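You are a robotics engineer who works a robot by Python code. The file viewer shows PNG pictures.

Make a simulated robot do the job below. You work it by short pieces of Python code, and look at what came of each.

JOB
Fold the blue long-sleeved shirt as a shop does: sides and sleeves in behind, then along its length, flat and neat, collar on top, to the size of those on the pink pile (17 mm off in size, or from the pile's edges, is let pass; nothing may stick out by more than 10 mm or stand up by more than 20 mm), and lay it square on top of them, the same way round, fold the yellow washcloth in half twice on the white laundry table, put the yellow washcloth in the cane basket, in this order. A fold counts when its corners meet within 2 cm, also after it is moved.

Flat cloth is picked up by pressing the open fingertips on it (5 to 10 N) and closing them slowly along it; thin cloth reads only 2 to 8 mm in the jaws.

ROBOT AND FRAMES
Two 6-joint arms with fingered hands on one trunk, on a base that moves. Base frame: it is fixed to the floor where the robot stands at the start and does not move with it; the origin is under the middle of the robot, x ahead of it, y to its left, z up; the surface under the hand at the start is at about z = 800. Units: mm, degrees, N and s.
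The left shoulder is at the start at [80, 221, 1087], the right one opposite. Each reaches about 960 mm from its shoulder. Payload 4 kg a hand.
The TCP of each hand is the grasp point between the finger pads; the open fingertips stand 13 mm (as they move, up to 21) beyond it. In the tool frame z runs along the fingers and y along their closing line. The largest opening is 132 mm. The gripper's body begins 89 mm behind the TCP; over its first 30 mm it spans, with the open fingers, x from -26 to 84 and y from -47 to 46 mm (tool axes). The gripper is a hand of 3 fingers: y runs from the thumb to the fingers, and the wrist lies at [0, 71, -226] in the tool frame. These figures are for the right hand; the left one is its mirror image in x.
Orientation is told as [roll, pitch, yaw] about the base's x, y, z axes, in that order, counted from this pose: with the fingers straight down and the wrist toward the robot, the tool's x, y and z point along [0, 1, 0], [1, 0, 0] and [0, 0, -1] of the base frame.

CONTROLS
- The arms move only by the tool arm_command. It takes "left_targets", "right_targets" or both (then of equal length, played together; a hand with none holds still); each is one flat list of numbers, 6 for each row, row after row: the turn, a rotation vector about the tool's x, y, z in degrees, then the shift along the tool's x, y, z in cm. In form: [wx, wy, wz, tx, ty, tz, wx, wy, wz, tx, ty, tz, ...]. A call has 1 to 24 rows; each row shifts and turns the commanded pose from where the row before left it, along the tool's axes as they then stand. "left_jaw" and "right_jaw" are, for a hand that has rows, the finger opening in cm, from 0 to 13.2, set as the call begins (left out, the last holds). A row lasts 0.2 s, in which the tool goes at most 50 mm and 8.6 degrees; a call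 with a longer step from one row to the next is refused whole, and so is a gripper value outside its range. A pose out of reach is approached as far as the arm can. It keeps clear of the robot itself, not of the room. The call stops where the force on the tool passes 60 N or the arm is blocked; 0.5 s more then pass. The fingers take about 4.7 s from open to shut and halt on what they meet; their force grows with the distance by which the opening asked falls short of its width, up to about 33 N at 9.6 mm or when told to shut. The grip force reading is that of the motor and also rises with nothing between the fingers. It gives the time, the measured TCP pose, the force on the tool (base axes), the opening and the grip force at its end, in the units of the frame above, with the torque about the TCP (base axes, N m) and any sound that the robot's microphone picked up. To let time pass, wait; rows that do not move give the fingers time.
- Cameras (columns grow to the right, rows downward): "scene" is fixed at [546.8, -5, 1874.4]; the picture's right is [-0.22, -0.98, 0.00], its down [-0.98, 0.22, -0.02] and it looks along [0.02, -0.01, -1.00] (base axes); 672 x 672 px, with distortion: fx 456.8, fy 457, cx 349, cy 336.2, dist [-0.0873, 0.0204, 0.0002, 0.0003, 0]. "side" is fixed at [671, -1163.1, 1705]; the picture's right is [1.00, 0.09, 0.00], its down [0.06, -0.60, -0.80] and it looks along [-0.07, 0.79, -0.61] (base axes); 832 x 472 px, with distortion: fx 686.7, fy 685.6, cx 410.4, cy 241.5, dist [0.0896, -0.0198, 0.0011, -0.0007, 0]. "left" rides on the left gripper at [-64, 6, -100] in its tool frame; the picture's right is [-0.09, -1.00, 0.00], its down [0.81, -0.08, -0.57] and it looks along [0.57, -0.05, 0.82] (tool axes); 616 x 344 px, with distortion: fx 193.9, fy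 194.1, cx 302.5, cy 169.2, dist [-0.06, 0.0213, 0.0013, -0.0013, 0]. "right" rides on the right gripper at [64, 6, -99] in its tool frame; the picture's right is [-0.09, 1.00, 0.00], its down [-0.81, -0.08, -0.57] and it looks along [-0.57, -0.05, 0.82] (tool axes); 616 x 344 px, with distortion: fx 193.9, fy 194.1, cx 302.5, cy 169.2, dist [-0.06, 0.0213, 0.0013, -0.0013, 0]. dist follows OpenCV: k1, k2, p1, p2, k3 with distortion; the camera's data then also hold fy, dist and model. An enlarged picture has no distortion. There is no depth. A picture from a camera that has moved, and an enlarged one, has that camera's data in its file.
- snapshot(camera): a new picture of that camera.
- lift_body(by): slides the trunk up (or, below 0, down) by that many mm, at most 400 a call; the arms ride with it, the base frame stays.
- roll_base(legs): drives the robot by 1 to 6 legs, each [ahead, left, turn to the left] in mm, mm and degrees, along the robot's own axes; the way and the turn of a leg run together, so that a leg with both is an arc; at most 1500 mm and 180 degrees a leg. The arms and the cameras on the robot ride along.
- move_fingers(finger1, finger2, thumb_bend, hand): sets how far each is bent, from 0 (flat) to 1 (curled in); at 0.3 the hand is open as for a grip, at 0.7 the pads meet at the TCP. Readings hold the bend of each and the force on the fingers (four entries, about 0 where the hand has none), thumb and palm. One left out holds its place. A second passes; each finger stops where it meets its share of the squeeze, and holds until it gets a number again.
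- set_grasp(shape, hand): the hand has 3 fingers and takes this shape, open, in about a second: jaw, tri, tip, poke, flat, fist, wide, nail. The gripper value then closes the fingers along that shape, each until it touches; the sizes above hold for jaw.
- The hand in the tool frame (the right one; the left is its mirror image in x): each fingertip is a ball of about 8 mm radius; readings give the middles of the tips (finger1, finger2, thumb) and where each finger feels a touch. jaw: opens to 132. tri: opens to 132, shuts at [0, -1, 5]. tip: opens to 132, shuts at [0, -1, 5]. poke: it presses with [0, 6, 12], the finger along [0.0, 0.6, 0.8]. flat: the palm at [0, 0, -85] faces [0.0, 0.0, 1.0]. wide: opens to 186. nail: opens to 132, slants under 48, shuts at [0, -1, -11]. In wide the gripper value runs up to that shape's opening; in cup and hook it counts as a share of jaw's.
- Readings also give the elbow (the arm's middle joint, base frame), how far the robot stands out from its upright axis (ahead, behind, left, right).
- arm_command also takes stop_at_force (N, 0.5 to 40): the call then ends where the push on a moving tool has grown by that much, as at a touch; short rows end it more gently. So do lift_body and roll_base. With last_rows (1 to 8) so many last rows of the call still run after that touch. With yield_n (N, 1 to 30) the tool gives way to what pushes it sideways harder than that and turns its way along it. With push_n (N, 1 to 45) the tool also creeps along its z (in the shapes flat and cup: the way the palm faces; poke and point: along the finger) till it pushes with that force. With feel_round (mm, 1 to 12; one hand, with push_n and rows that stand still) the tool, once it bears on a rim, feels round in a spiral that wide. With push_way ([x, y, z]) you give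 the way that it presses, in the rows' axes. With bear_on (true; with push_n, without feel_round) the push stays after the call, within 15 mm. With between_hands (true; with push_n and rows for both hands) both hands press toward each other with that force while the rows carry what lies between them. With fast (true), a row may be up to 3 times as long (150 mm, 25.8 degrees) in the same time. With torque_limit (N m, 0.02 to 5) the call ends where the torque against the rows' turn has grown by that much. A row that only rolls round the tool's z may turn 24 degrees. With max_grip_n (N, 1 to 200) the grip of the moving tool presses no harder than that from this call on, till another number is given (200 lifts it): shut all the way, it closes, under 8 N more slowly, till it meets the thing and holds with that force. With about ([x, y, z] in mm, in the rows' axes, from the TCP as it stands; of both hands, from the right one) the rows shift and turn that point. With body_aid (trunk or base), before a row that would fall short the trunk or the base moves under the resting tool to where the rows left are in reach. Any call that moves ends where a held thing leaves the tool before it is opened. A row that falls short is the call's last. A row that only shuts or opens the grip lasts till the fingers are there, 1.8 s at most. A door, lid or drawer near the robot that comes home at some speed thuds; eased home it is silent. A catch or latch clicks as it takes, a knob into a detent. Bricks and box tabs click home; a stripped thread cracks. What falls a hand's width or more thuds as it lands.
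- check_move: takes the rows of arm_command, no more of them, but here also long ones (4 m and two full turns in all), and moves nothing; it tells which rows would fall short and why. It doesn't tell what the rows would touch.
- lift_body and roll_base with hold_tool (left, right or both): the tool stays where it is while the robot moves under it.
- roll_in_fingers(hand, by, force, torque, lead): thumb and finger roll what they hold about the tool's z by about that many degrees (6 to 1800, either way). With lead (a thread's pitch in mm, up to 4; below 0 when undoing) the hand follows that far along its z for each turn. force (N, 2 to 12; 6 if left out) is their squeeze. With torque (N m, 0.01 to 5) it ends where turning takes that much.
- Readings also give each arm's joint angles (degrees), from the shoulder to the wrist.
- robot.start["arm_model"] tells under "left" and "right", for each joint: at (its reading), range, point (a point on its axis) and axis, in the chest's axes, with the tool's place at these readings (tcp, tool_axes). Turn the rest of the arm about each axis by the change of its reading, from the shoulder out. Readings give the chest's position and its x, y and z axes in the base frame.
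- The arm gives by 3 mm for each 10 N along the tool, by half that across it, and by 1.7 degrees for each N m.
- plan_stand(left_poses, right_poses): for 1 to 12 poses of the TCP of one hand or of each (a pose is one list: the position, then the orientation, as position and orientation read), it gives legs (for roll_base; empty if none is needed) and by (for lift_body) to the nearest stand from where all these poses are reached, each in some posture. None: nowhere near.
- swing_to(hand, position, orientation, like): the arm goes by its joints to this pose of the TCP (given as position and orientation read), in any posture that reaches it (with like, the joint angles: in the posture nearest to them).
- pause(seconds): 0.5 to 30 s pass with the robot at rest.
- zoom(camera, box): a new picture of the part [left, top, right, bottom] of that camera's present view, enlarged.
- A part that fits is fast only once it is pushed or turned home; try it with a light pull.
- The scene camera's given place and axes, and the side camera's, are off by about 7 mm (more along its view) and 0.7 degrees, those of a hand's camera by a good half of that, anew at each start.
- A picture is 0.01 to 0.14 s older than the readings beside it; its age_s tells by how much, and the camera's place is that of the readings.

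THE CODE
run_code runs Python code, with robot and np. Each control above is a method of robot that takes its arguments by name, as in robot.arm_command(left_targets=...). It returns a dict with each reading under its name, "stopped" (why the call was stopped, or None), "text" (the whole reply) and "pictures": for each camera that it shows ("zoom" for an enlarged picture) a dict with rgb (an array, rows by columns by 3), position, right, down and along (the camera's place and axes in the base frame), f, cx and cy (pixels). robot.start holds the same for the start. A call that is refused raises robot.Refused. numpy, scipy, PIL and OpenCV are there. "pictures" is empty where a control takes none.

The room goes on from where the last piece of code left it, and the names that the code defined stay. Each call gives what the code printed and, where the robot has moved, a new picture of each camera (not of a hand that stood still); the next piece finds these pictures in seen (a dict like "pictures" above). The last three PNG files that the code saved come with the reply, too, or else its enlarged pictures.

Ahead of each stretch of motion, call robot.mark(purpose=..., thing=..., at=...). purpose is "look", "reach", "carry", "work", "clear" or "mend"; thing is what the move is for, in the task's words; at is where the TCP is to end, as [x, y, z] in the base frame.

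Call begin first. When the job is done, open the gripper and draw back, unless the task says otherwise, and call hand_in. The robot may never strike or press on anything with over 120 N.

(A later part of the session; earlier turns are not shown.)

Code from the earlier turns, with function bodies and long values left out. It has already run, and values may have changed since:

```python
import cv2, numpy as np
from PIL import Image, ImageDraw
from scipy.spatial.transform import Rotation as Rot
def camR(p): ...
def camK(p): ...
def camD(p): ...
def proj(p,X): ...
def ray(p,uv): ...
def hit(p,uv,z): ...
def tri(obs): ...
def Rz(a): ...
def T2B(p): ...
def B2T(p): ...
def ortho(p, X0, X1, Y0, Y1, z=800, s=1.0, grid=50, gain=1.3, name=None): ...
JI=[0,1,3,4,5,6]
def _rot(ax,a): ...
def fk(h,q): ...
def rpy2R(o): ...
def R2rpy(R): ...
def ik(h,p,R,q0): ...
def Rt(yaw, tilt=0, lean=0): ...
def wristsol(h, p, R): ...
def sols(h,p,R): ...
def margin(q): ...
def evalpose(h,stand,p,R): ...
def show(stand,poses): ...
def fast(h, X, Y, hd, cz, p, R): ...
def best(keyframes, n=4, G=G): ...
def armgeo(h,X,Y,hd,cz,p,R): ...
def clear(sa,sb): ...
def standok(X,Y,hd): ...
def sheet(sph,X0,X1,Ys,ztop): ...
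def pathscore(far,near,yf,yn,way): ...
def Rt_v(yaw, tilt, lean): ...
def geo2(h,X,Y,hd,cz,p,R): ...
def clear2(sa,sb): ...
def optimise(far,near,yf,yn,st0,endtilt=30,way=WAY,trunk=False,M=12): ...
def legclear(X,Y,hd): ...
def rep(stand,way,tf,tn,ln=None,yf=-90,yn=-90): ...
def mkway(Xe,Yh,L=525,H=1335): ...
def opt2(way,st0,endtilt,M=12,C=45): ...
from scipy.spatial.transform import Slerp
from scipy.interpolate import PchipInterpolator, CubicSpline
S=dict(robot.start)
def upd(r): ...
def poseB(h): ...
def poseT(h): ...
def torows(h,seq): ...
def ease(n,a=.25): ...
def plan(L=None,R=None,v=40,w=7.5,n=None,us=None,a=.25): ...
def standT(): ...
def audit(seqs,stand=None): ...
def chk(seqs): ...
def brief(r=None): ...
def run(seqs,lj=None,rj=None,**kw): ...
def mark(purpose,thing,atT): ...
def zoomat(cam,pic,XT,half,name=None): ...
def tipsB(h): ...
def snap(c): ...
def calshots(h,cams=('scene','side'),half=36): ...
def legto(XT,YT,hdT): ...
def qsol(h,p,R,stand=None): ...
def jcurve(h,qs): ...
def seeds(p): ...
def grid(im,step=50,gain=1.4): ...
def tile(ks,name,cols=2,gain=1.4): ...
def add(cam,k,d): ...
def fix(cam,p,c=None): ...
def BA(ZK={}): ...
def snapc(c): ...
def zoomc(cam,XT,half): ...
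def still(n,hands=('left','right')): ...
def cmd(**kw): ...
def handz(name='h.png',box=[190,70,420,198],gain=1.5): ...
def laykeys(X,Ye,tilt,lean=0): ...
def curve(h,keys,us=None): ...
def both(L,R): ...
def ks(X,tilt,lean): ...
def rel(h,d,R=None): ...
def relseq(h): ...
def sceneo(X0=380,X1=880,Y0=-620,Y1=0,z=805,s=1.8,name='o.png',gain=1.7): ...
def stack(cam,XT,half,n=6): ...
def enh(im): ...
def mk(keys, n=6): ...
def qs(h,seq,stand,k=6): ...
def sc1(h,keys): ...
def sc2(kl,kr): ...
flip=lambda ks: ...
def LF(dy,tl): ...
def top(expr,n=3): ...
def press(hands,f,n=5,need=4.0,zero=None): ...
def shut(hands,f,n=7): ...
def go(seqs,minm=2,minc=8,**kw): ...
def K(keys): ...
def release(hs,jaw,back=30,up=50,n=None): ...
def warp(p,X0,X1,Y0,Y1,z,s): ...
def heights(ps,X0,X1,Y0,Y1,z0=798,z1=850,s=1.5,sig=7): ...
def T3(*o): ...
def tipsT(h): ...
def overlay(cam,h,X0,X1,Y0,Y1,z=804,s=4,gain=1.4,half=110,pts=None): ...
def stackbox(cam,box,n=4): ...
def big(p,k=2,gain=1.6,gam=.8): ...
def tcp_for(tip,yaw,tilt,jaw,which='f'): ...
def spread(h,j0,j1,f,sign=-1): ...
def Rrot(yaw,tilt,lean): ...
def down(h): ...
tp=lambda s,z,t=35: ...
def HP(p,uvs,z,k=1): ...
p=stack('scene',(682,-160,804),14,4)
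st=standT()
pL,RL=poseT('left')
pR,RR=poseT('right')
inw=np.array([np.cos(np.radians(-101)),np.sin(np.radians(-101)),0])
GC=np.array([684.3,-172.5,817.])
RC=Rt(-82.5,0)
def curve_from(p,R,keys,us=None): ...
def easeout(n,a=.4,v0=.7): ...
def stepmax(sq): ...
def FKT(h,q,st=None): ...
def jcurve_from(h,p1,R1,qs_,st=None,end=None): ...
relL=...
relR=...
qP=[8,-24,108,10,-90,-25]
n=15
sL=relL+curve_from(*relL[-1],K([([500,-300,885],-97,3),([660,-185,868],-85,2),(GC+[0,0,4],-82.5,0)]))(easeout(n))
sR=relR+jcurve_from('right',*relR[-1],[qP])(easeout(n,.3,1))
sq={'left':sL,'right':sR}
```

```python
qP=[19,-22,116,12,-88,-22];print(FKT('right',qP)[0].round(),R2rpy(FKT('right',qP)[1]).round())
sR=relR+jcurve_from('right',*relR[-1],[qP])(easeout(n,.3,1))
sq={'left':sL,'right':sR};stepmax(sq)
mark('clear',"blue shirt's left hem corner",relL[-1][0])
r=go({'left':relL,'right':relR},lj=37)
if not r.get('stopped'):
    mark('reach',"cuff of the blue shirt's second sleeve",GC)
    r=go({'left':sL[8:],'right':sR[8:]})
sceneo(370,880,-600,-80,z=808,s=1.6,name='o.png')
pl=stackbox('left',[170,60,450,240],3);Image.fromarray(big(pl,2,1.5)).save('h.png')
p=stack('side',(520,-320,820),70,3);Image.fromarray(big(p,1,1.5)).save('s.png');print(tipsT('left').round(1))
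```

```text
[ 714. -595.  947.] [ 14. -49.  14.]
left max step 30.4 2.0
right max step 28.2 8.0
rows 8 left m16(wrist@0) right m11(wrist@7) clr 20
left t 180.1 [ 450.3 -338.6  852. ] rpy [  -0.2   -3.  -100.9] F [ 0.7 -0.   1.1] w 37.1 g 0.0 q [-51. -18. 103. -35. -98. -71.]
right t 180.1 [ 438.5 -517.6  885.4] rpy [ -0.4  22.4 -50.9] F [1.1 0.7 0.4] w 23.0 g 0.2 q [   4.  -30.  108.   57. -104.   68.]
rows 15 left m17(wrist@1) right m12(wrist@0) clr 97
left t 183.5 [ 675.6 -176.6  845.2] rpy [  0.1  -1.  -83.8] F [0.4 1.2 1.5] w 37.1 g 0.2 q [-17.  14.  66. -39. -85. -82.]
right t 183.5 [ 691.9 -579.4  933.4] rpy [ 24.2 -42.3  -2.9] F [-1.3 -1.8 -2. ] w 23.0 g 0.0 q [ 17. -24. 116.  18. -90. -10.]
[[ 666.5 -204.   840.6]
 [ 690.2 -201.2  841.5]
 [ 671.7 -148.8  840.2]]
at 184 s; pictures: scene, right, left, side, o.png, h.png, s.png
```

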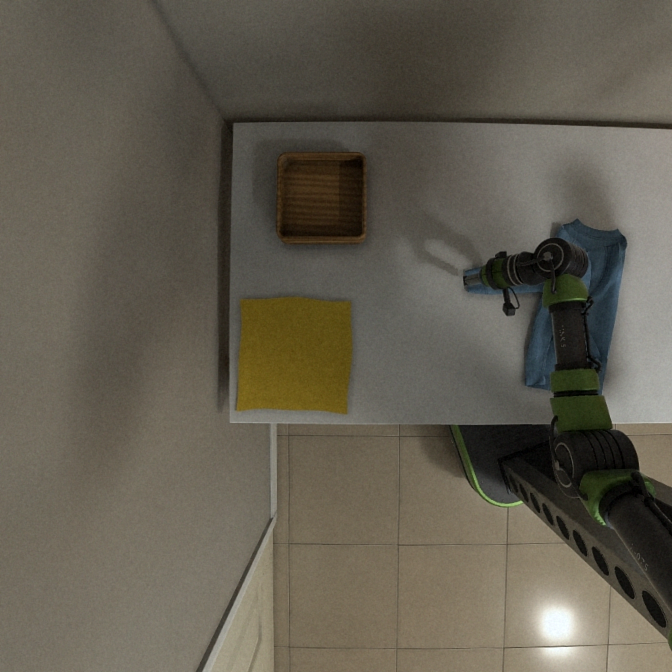

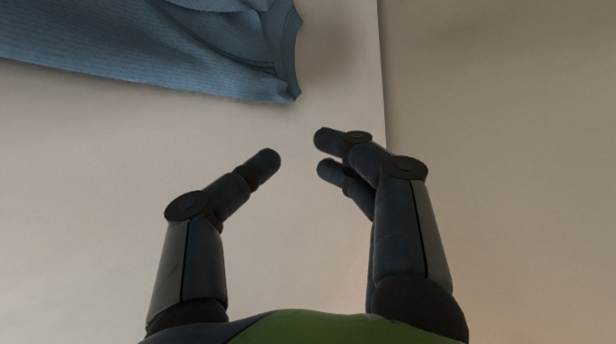

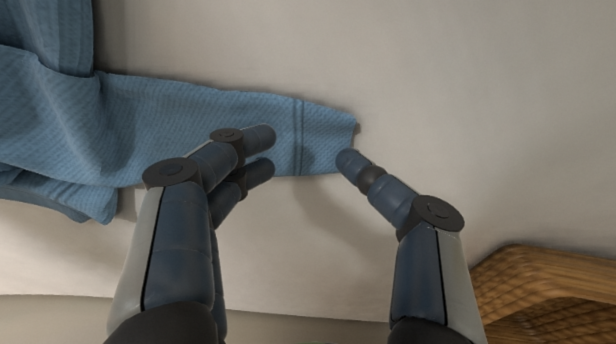

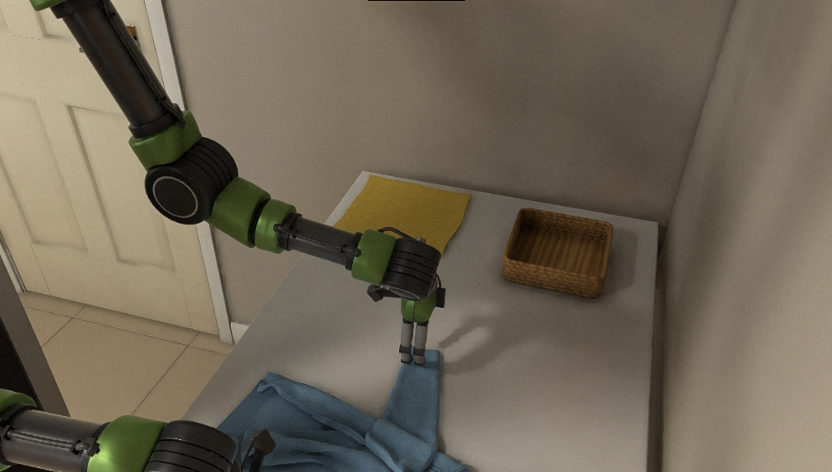

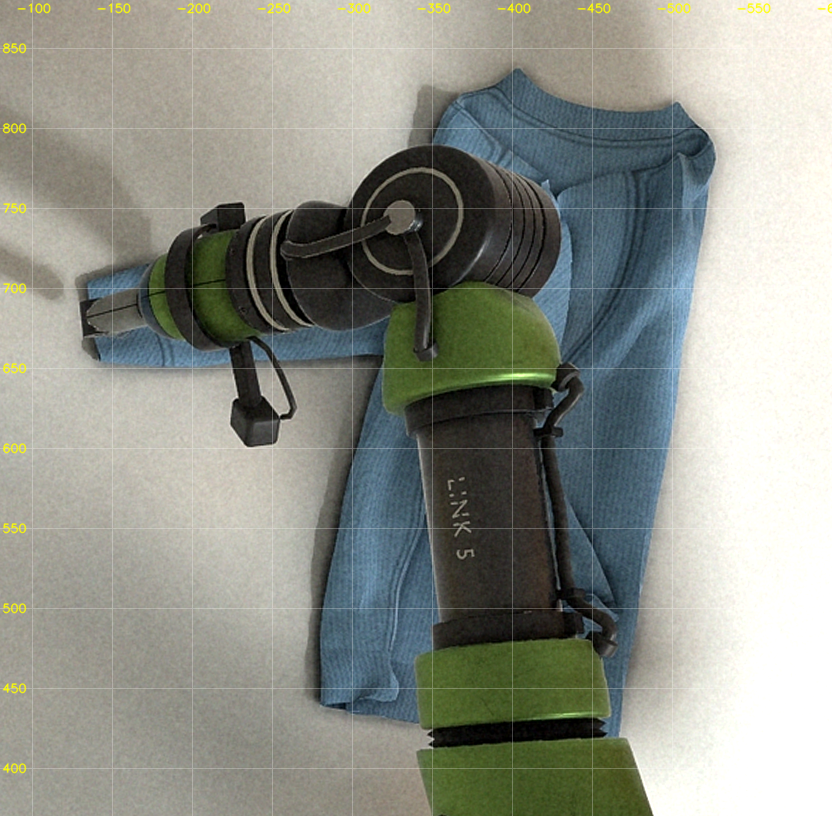

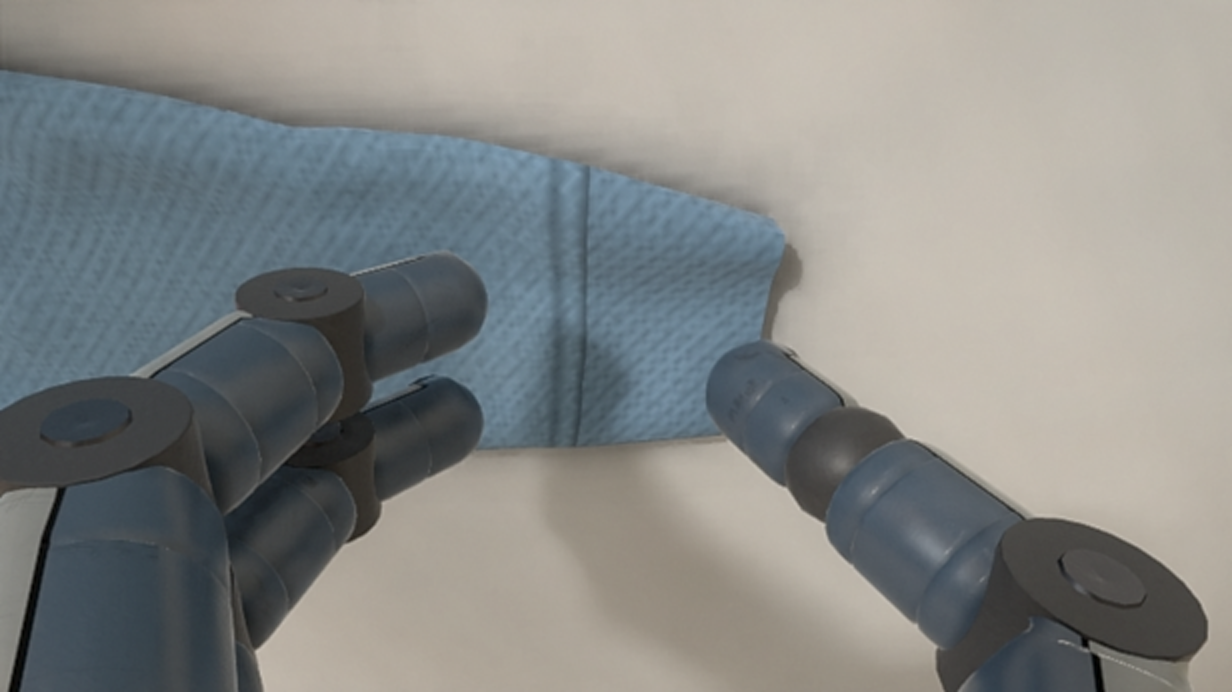

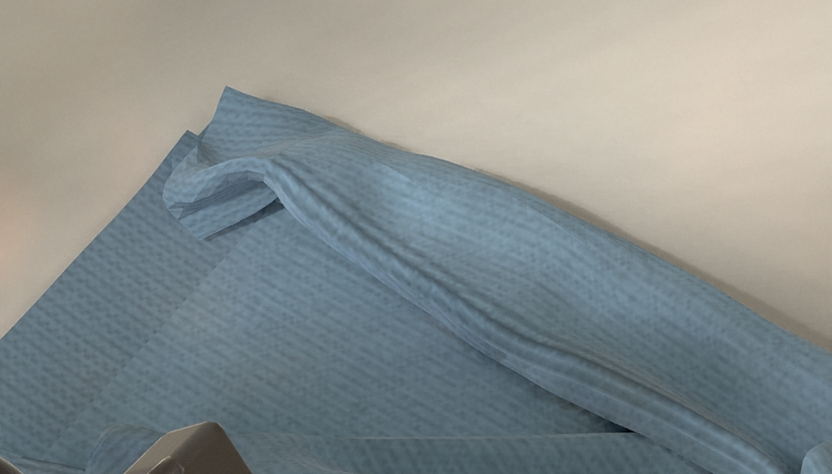

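```python
print(r['text'][:3000]);print(sL[-1][0],sL[-2][0],sL[-3][0],sL[-4][0]);print(sR[-1][0],sR[-3][0])
```

```text
time_s: 183.5
left_position: [617.4, -326.2, 845.2]
left_orientation: [0.1, -1.0, -97.0]
left_wrist_force: [0.7, 1.1, 1.5]
left_moment: [-0.18, 0.05, 0.09]
left_gripper_width: 37.1
left_grip_force: 0.2
left_shape: jaw
left_bend: [0.59, 0.59, 0.59]
left_finger forces: [0.0, 0.0, 0.1, 0.0, 0.0, 0.0]
left_fingertips: [[-12.0, 26.2, 5.0], [11.9, 26.0, 4.2], [-0.9, -28.1, 4.5]]
left_joint angles: [-17.4, 14.5, 0.0, 66.4, -39.1, -84.9, -81.5]
left_elbow: [281.0, -333.0, 1165.0]
right_position: [541.3, -722.1, 933.4]
right_orientation: [24.2, -42.3, -16.1]
right_wrist_force: [-1.7, -1.5, -2.0]
right_moment: [0.31, -0.37, 0.03]
right_gripper_width: 23.0
right_grip_force: 0.0
right_shape: jaw
right_bend: [0.63, 0.63, 0.63]
right_finger forces: [0.0, 0.0, 0.1, 0.0, 0.0, 0.1]
right_fingertips: [[12.6, 18.4, 4.4], [-11.8, 20.0, 4.8], [-0.2, -20.2, 3.9]]
right_joint angles: [17.1, -23.6, 0.0, 115.7, 18.2, -90.2, -9.5]
right_elbow: [93.0, -727.0, 1159.0]
right hand out of reach, approached as far as the arm can: row 12 (row 12: the arm would meet the robot's body; short by 13.0 mm and 5.0 degrees)
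left joints allow a turn about the tool's z of: [80.0, -270.0]
right joints allow a turn about the tool's z of: [60.0, -150.0]
trunk travel left (down, up): [-771.0, 69.0]
robot x, y, heading: [98.8, -537.8, 6.9]
stands out: [580.0, 290.0, 310.0, 350.0]
chest position: [102.6, -538.3, 1518.1]
chest axes: [[0.9924, 0.1234, -0.0017], [-0.1234, 0.9924, 0.0003], [0.0017, -0.0001, 1.0]]
[ 684.3 -172.5  821. ] [ 683.2 -173.   824.2] [ 680.3 -174.3  832.5] [ 675.3 -176.7  845.7]
[ 713.6 -595.1  946.6] [ 707.9 -590.4  942.8]
at 184 s; pictures: none, as the robot has not moved
```

```python
def chk(seqs):
    n=len(next(iter(seqs.values())));idx=np.unique(np.linspace(0,n-1,min(n,24)).round().astype(int))
    r=robot.check_move(**{h+'_targets':torows(h,[s[i] for i in idx]) for h,s in seqs.items()});print(r['text'][:900]);return r
mark('reach',"cuff of the blue shirt's second sleeve",GC)
sq=plan(L=[(GC+[-1.5,0,11],RC),(GC+[0,0,0.5],RC)],v=11)
r=go(sq)
press(['left'],7)
pl=stackbox('left',[170,60,450,240],3);Image.fromarray(big(pl,2,1.5)).save('h.png');print(tipsT('left').round(1),S['left_finger forces'])
```

```text
rows 4 left m25(reach@3) clr 245
left t 185.4 [ 683.8 -172.8  818.4] rpy [  0.1   0.  -82.2] F [0.6 1.1 1.3] w 37.1 g 0.1 q [-18.  18.  56. -40. -81. -76.]
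right t 185.4 [ 691.7 -579.4  933.7] rpy [ 24.2 -42.3  -3. ] F [-0.9 -2.3 -2. ] w 23.0 g 0.2 q [ 17. -24. 116.  18. -90. -10.]
left t 186.6 [ 683.9 -172.7  816.1] rpy [  0.2   0.1 -82.2] F [-0.2  1.1  8. ] w 37.8 g 0.0 q [-18.  19.  55. -41. -80. -75.]
right t 186.6 [ 691.3 -579.6  933.8] rpy [ 24.2 -42.3  -3. ] F [-1.  -2.3 -2.1] w 23.0 g 0.1 q [ 17. -24. 116.  18. -90. -10.]
[[ 675.6 -200.3  811. ]
 [ 699.2 -196.8  811.9]
 [ 679.2 -145.   811.6]] [0.0, 0.0, 0.1, 0.0, 0.0, 0.1]
at 187 s; pictures: scene, left, side, h.png
```

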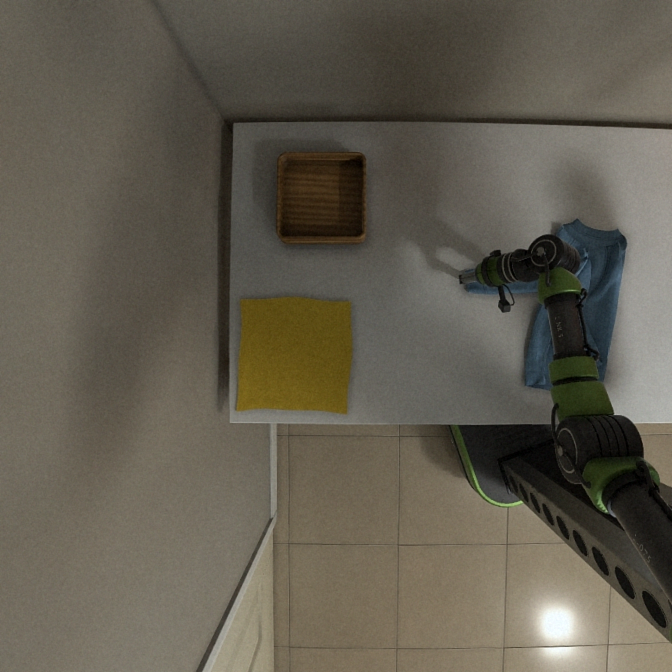

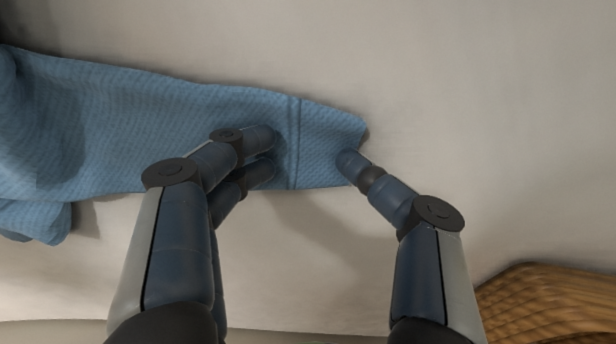

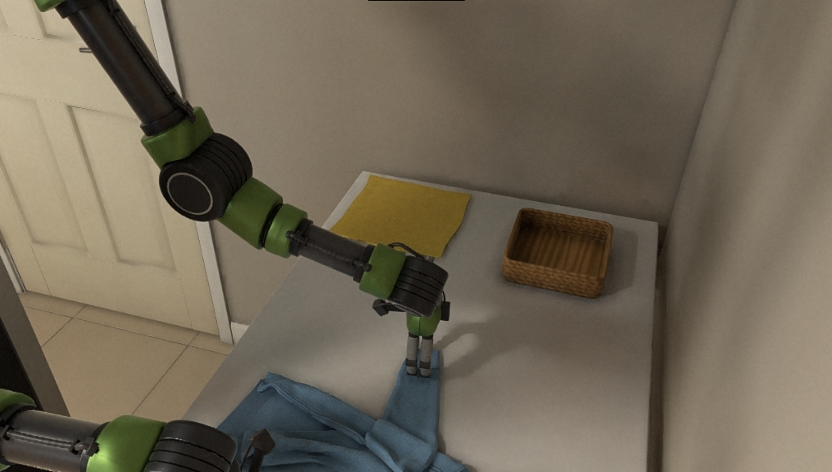

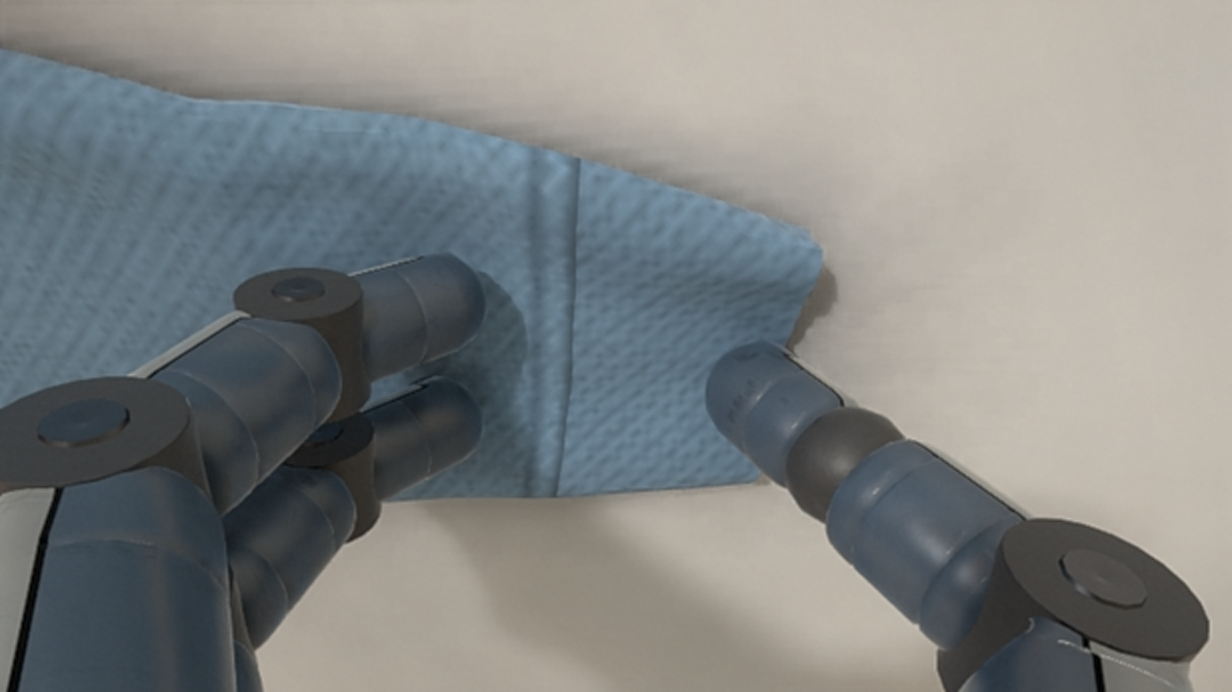

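```python
mark('reach',"cuff of the blue shirt's second sleeve",GC+[2,-17,0])
rows=[]
for d in[2,3,3,3,3,2,1,0,0]: rows+=[0,0,0,0,d/10,0]
r=cmd(left_targets=[float(x) for x in rows],left_jaw=0,push_n=7,max_grip_n=12)
print(S['left_fingertips'])
pl=stackbox('left',[170,60,450,240],3);Image.fromarray(big(pl,2,1.5)).save('h.png')
```

```text
left t 189.0 [ 686.8 -189.4  816.9] rpy [  0.2   0.1 -82.3] F [-0.2  1.2  7.6] w 0.0 g 12.0 q [-20.  19.  54. -40. -82. -74.]
right t 189.0 [ 691.8 -579.4  933.7] rpy [ 24.2 -42.3  -3. ] F [-1.  -2.  -2.1] w 23.0 g 0.1 q [ 17. -24. 116.  18. -90. -10.]
[[-12.2, 5.1, 5.8], [11.5, 4.7, 5.8], [-0.2, -8.0, 4.7]]
at 189 s; pictures: scene, left, side, h.png
```

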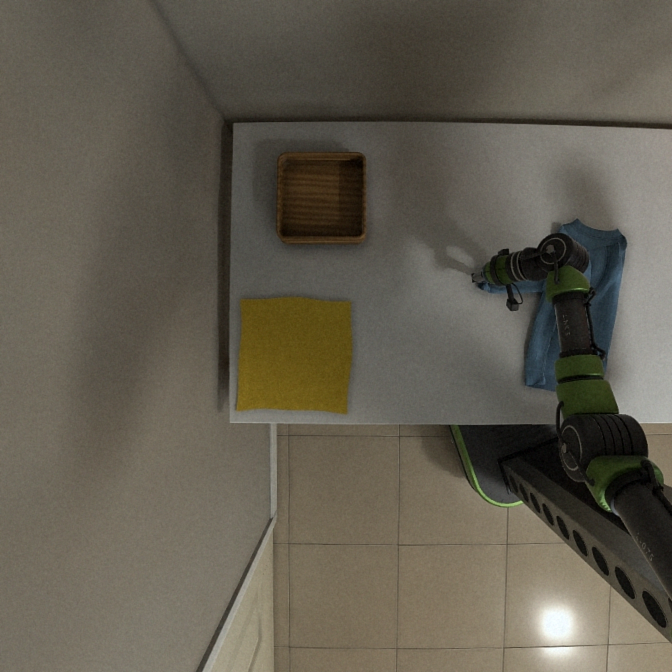

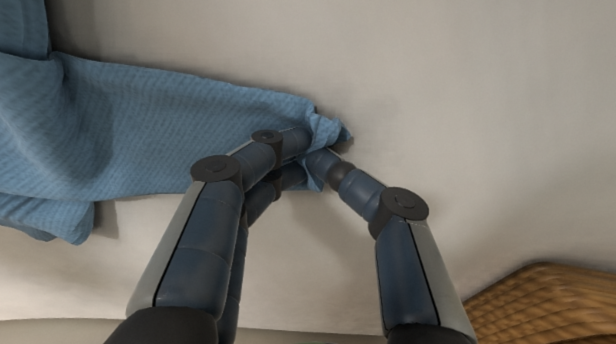

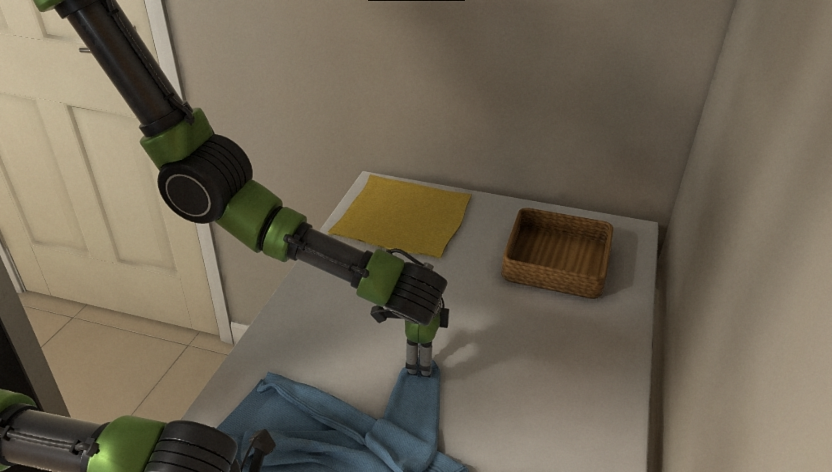

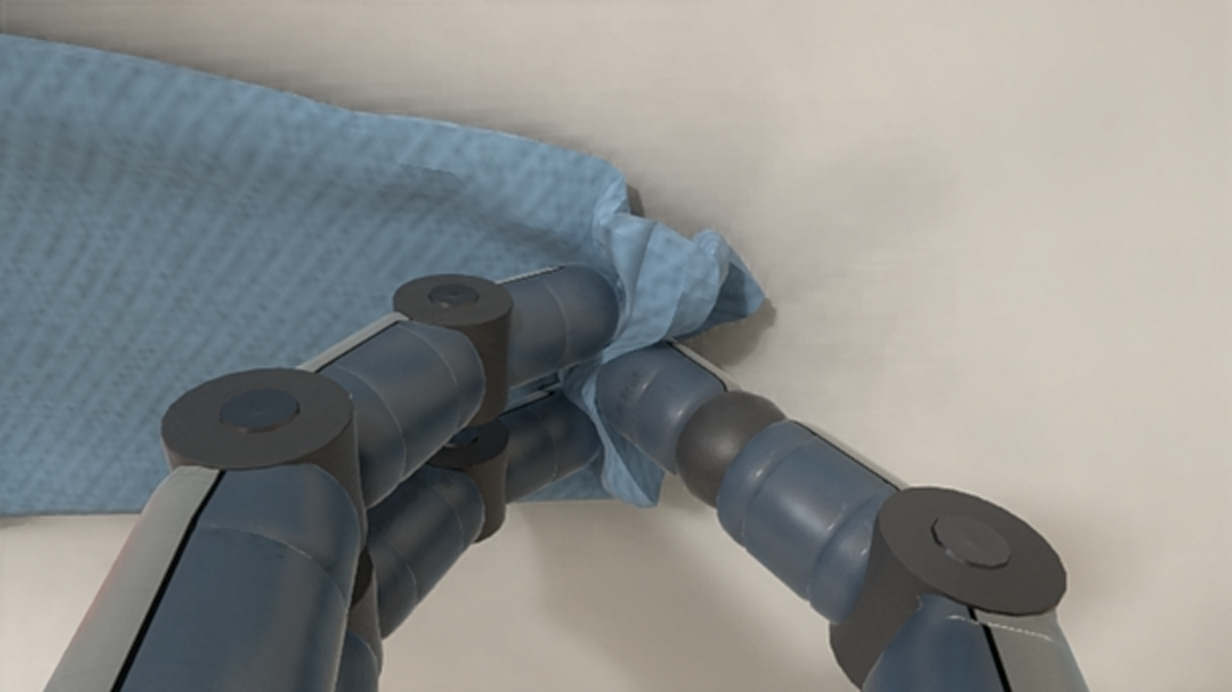

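```python
st=standT()
keysL=K([([689,-222,905],-86,0),([675,-335,1030],-103,0),([605,-435,1020],-130,-4),([532,-482,942],-152,-10),([492,-458,880],-163,-15)])
cL=curve('left',keysL)
for qP in([32,-14,108,0,-62,-95],[30,-18,112,-10,-60,-110]):
    print(FKT('right',qP)[0].round(),R2rpy(FKT('right',qP)[1]).round())
qP=[32,-14,108,0,-62,-95]
cR0=jcurve('right',[[30,-20,112,10,-72,-40],qP])
cR=lambda ts:cR0(np.minimum(1,np.array(ts)*1.15))
sq=plan(L=cL,R=cR,v=38,w=8);audit(sq);qs('left',sq['left'],st,4);qs('right',sq['right'],st,4);chk(sq)
print([s[0].round().tolist() for s in sq['right'][::3]])
print([(round(np.linalg.norm(s[0]-[652,-365,820])),round(np.linalg.norm(s[0]-[789,-383,815]))) for s in sq['left'][::2]])
```

```text
[ 782. -673.  943.] [-38. -31. 106.]
[ 737. -694.  927.] [-28. -15. 116.]
rows 24 left m6(wrist@10) right m25(wrist@0) clr 62
    [-20, 19, 55, -40, -82, -74]    [-22, 16, 71, -40, -91, -82]    [-31, 14, 92, -42, -105, -97]    [-46, 11, 102, -44, -106, -105]    [-65, -1, 106, -47, -95, -106]    [-75, -12, 102, -53, -78, -98]
    [17, -23, 115, 18, -90, -10]    [23, -22, 114, 15, -82, -21]    [30, -20, 112, 9, -71, -42]    [31, -17, 110, 5, -66, -64]    [32, -15, 108, 1, -62, -86]    [32, -14, 108, 0, -62, -95]
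every row is in reach
left fingertips at the last pose, as now bent (base frame): [[370.0, -547.0, 871.0], [371.0, -571.0, 871.0], [383.0, -558.0, 876.0]]
right fingertips at the last pose, as now bent (base frame): [[600.0, -812.0, 943.0], [619.0, -818.0, 957.0], [610.0, -849.0, 930.0]]
[[694.0, -581.0, 934.0], [721.0, -603.0, 941.0], [761.0, -647.0, 954.0], [779.0, -659.0, 960.0], [786.0, -662.0, 958.0], [787.0, -667.0, 951.0], [782.0, -673.0, 943.0], [782.0, -673.0, 943.0]]
[(178, 218), (174, 214), (170, 210), (175, 213), (198, 234), (214, 248), (209, 255), (217, 281), (214, 295), (206, 305), (199, 310), (195, 313)]
at 189 s; pictures: scene, side
```

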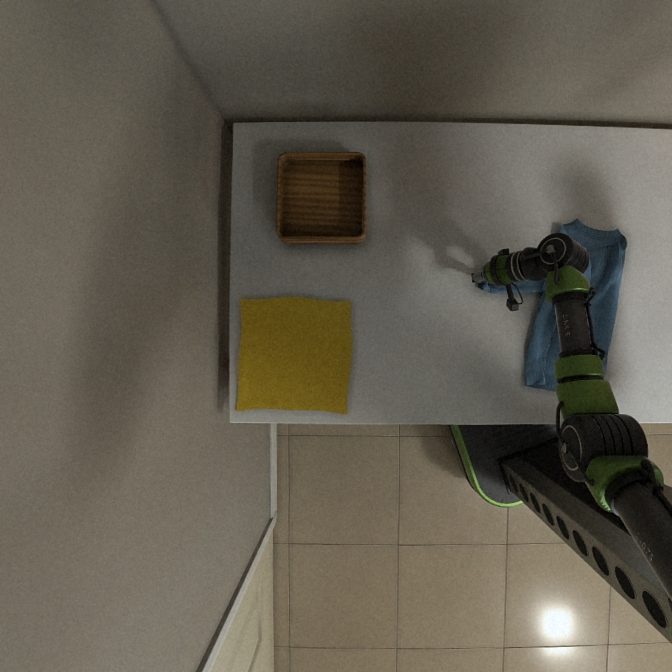

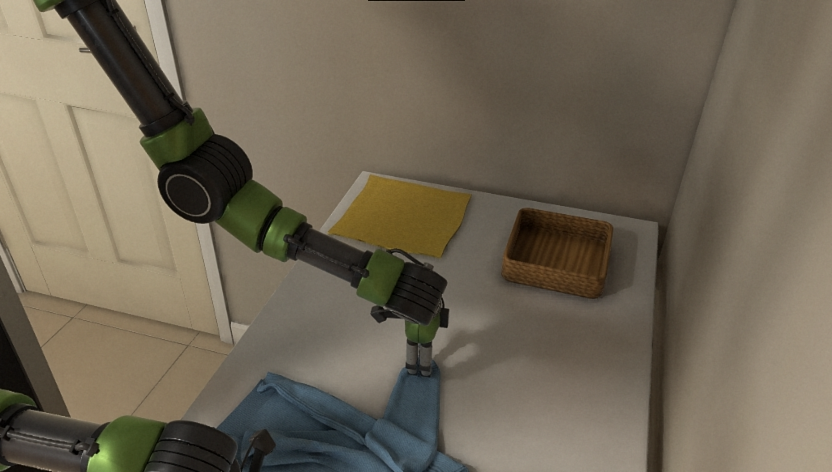

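```python
mark('work',"blue shirt's second sleeve",[492,-458,880])
r=go(sq,rj=50)
def why(r):
    for l in r['text'].split('\n'):
        if 'out of reach' in l or 'short' in l or 'stop' in l or 'sound' in l or 'left the' in l: print('!!',l)
why(r)
sceneo(370,880,-600,-180,z=815,s=1.8,name='o.png')
pl=stackbox('left',[170,60,616,344],3);Image.fromarray(big(pl,2,1.5)).save('h.png')
p=stack('side',(640,-400,830),110,3);Image.fromarray(big(p,1,1.5)).save('s.png')
```

```text
rows 24 left m6(wrist@10) right m25(wrist@0) clr 62
STOPPED stopped in row 3 (right hand): the arm was blocked (arm near the robot's body); the commanded pose is now the measured one
left t 190.0 [ 686.4 -190.6  819.5] rpy [  0.1   0.  -82.3] F [0.5 0.9 2.4] w 0.0 g 12.2 q [-20.  19.  56. -40. -82. -74.]
right t 190.0 [ 694.3 -581.1  934.9] rpy [ 24.  -42.9  -2.8] F [-1.3 -2.6 -2. ] w 49.9 g 0.0 q [ 17. -24. 116.  18. -90. -10.]
!! stops so far: 1
!! stopped in row 3 (right hand): the arm was blocked (arm near the robot's body); the commanded pose is now the measured one
at 190 s; pictures: scene, right, side, o.png, h.png, s.png
```

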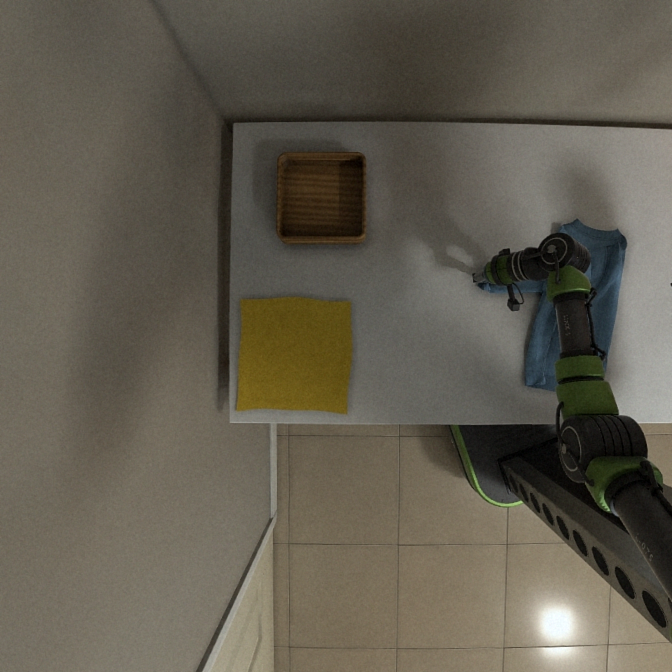

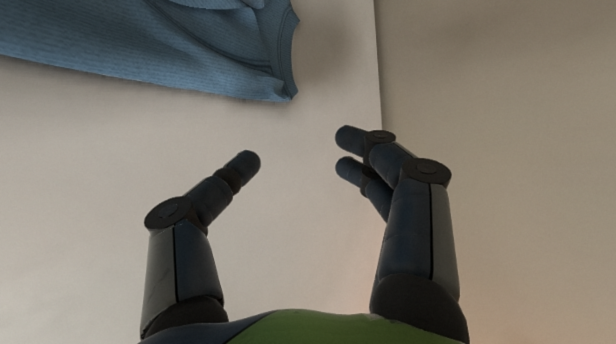

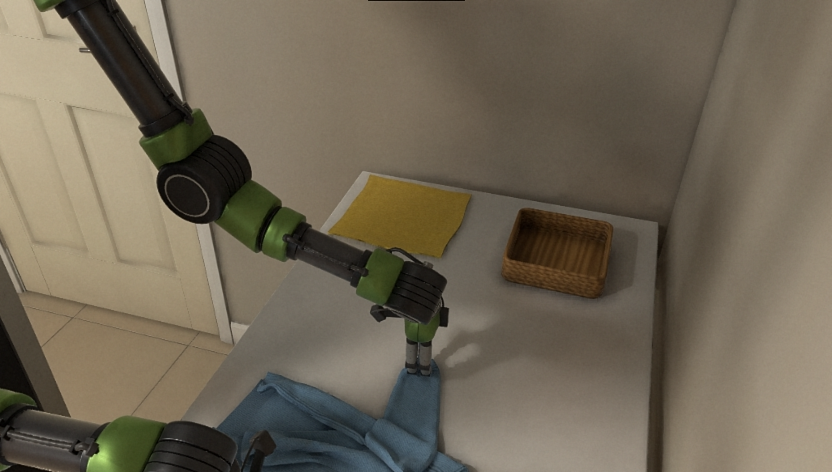

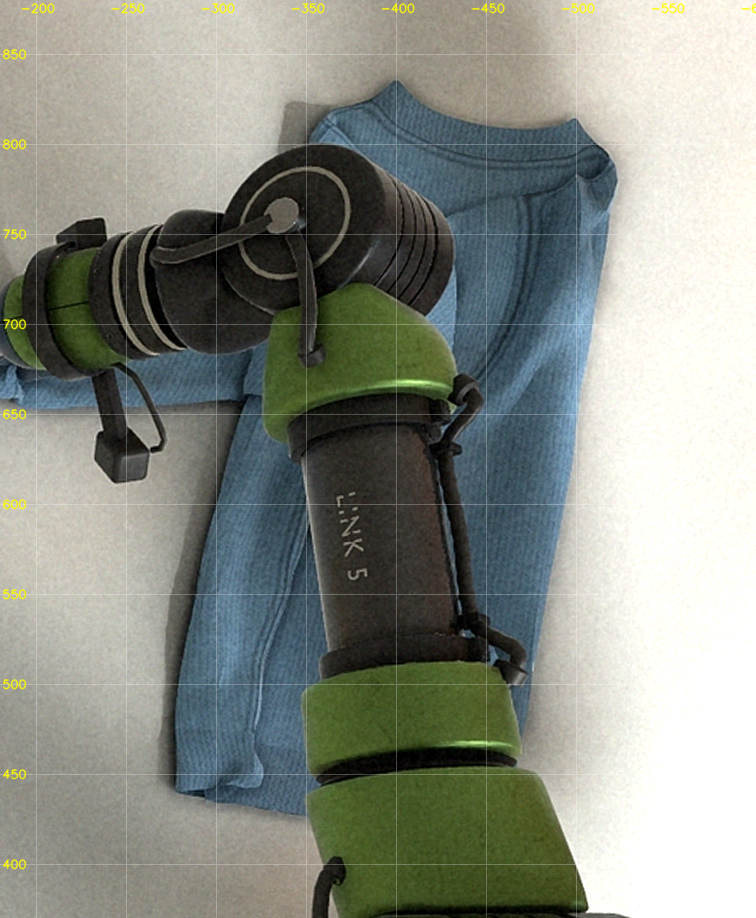

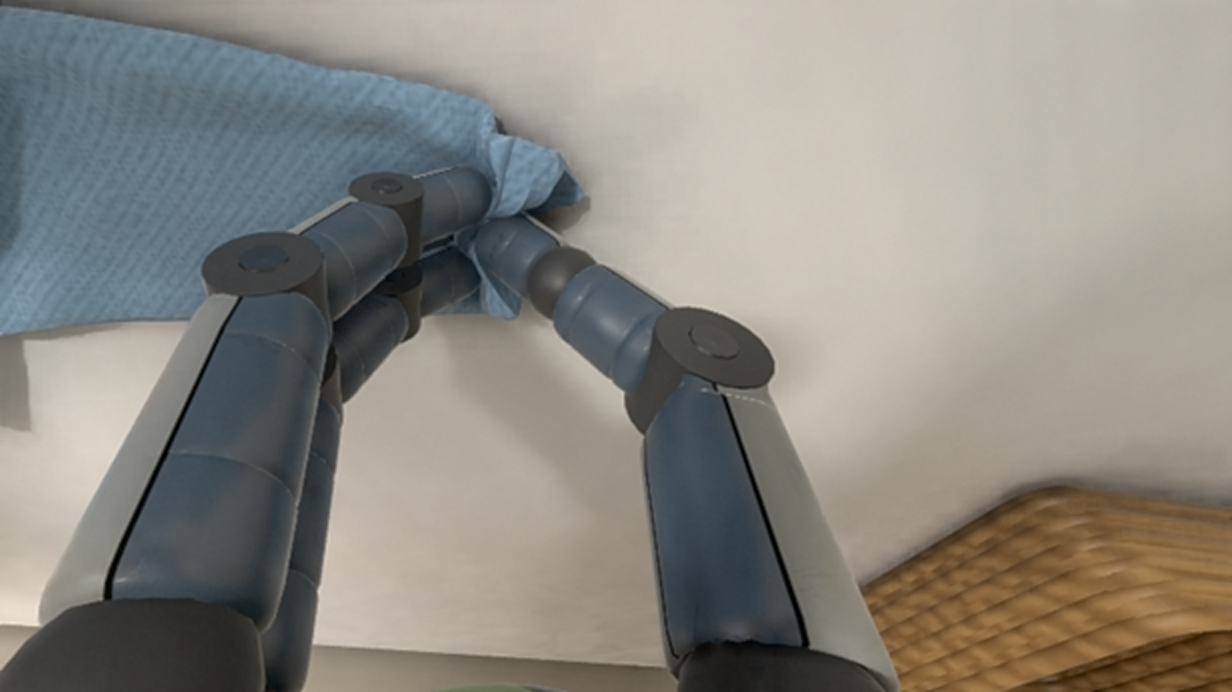

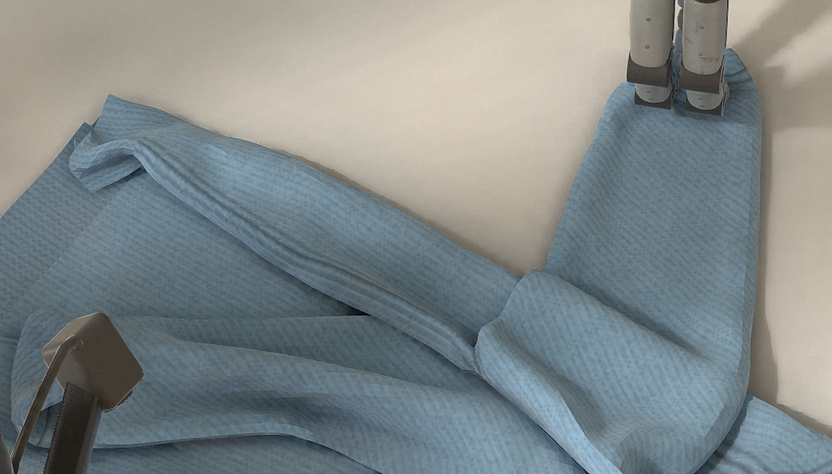

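```python
q0=np.array(S['right_joint angles'])[JI];print(q0)
def probe(h,q):
    r=robot.check_move(**{h+'_targets':torows(h,[FKT(h,q)])});return r['text'].split('\n')[0][:150]
for d in([0,0,0,0,-4,0],[0,0,0,0,4,0],[0,0,0,0,0,-10],[0,0,0,0,0,10],[0,0,0,-8,0,0],[0,0,0,8,0,0],[4,0,0,0,0,0],[-4,0,0,0,0,0],[0,3,0,0,0,0],[0,-3,0,0,0,0],[0,0,4,0,0,0],[0,0,-4,0,0,0]):
    print(d,probe('right',q0+d))
```

```text
[ 17.4 -23.6 115.8  18.1 -89.9 -10. ]
[0, 0, 0, 0, -4, 0] every row is in reach
[0, 0, 0, 0, 4, 0] every row is in reach
[0, 0, 0, 0, 0, -10] every row is in reach
[0, 0, 0, 0, 0, 10] every row is in reach
[0, 0, 0, -8, 0, 0] every row is in reach
[0, 0, 0, 8, 0, 0] every row is in reach
[4, 0, 0, 0, 0, 0] right hand would fall short: row 1 (row 1: the arm would meet the robot's body; short by 18.0 mm and 3.0 degrees; another posture of the arm reaches t
[-4, 0, 0, 0, 0, 0] every row is in reach
[0, 3, 0, 0, 0, 0] every row is in reach
[0, -3, 0, 0, 0, 0] right hand would fall short: row 1 (row 1: the arm would meet the robot's body; short by 20.0 mm and 2.0 degrees; the last pose is in reach with the t
[0, 0, 4, 0, 0, 0] every row is in reach
[0, 0, -4, 0, 0, 0] every row is in reach
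at 190 s; pictures: scene, side
```

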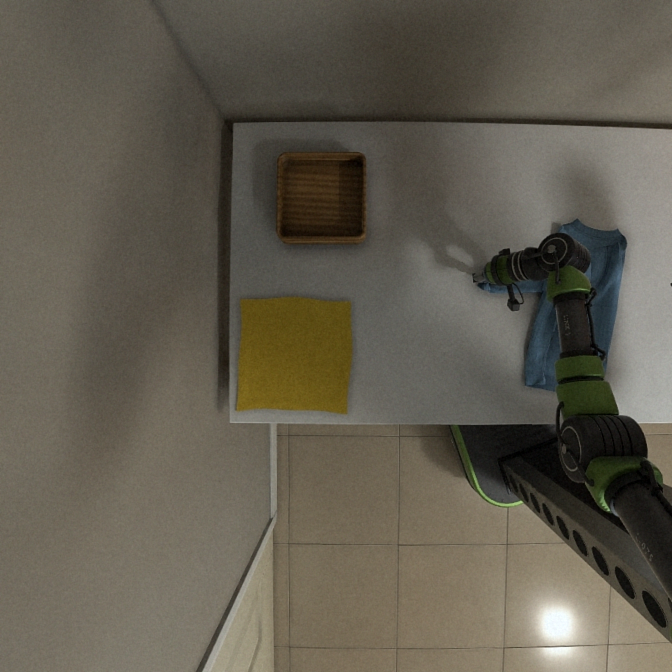

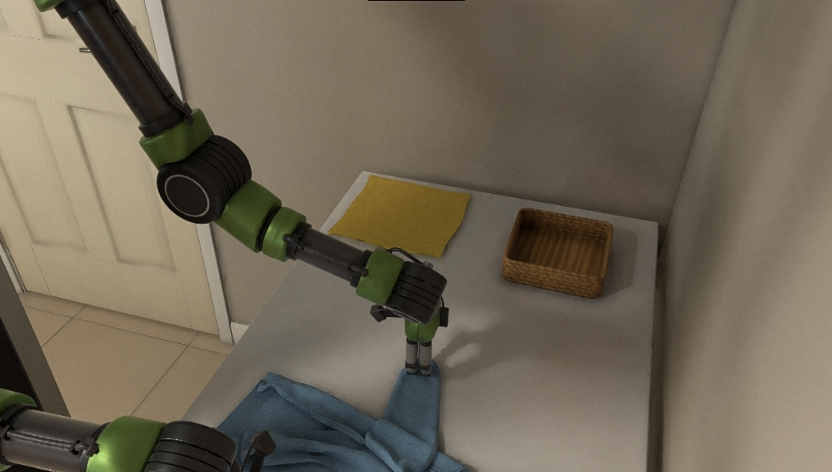

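```python
def elbowclr(h,seq,st=None):
    st=st or standT();X,Y,hd,cz=st;out=[]
    m,sph=geo2(h,*st,np.array([a for a,b in seq],float),np.array([b for a,b in seq]))
    E=(sph[4][0]-[X,Y,cz])@Rz(hd)
    return np.hypot(np.maximum(E[:,0]+66,0),np.maximum(np.abs(E[:,1])-110,0))
print('now',elbowclr('right',[poseT('right')]))
_audit0=audit
def audit(seqs,stand=None):
    _audit0(seqs,stand);print('   elbow-column',{h:int(elbowclr(h,s,stand).min()) for h,s in seqs.items()})
cL=curve('left',keysL)
qP=[32,-10,104,0,-60,-95]
cR0=jcurve('right',[[20,-15,109,12,-76,-35],[29,-11,105,5,-66,-62],qP])
cR=lambda ts:cR0(np.minimum(1,np.array(ts)*1.1))
sq=plan(L=cL,R=cR,v=38,w=8);audit(sq);print(elbowclr('right',sq['right']).round());chk(sq)
mark('work',"blue shirt's second sleeve",[492,-458,880])
r=go(sq,minc=20);why(r)
sceneo(370,880,-600,-180,z=815,s=1.8,name='o.png')
pl=stackbox('left',[170,60,616,344],3);Image.fromarray(big(pl,2,1.5)).save('h.png')
p=stack('side',(640,-400,830),110,3);Image.fromarray(big(p,1,1.5)).save('s.png')
```

```text
now [84.9]
rows 24 left m6(wrist@10) right m25(wrist@0) clr 62
   elbow-column {'left': 177, 'right': 85}
[ 86.  88.  92.  98. 105. 113. 121. 128. 133. 138. 143. 146. 149. 150. 152. 153. 154. 154. 155. 155. 155. 155. 155. 155.]
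every row is in reach
left fingertips at the last pose, as now bent (base frame): [[371.0, -547.0, 872.0], [372.0, -571.0, 872.0], [384.0, -558.0, 876.0]]
right fingertips at the last pose, as now bent (base frame): [[629.0, -813.0, 950.0], [649.0, -820.0, 963.0], [642.0, -875.0, 924.0]]
rows 24 left m6(wrist@10) right m25(wrist@0) clr 62
   elbow-column {'left': 177, 'right': 85}
left t 195.2 [ 492.4 -458.3  879.5] rpy [   0.3   15.  -162.7] F [-1.3 -1.   2.8] w 0.0 g 12.2 q [-77. -15. 100. -55. -74. -95.]
right t 195.2 [ 814.3 -679.4  943.4] rpy [-40.2 -29.8 107. ] F [-0.6 -1.7 -1.8] w 50.2 g 0.0 q [ 32. -10. 104.   0. -60. -95.]
!! stops so far: 1
at 195 s; pictures: scene, right, left, side, o.png, h.png, s.png
```

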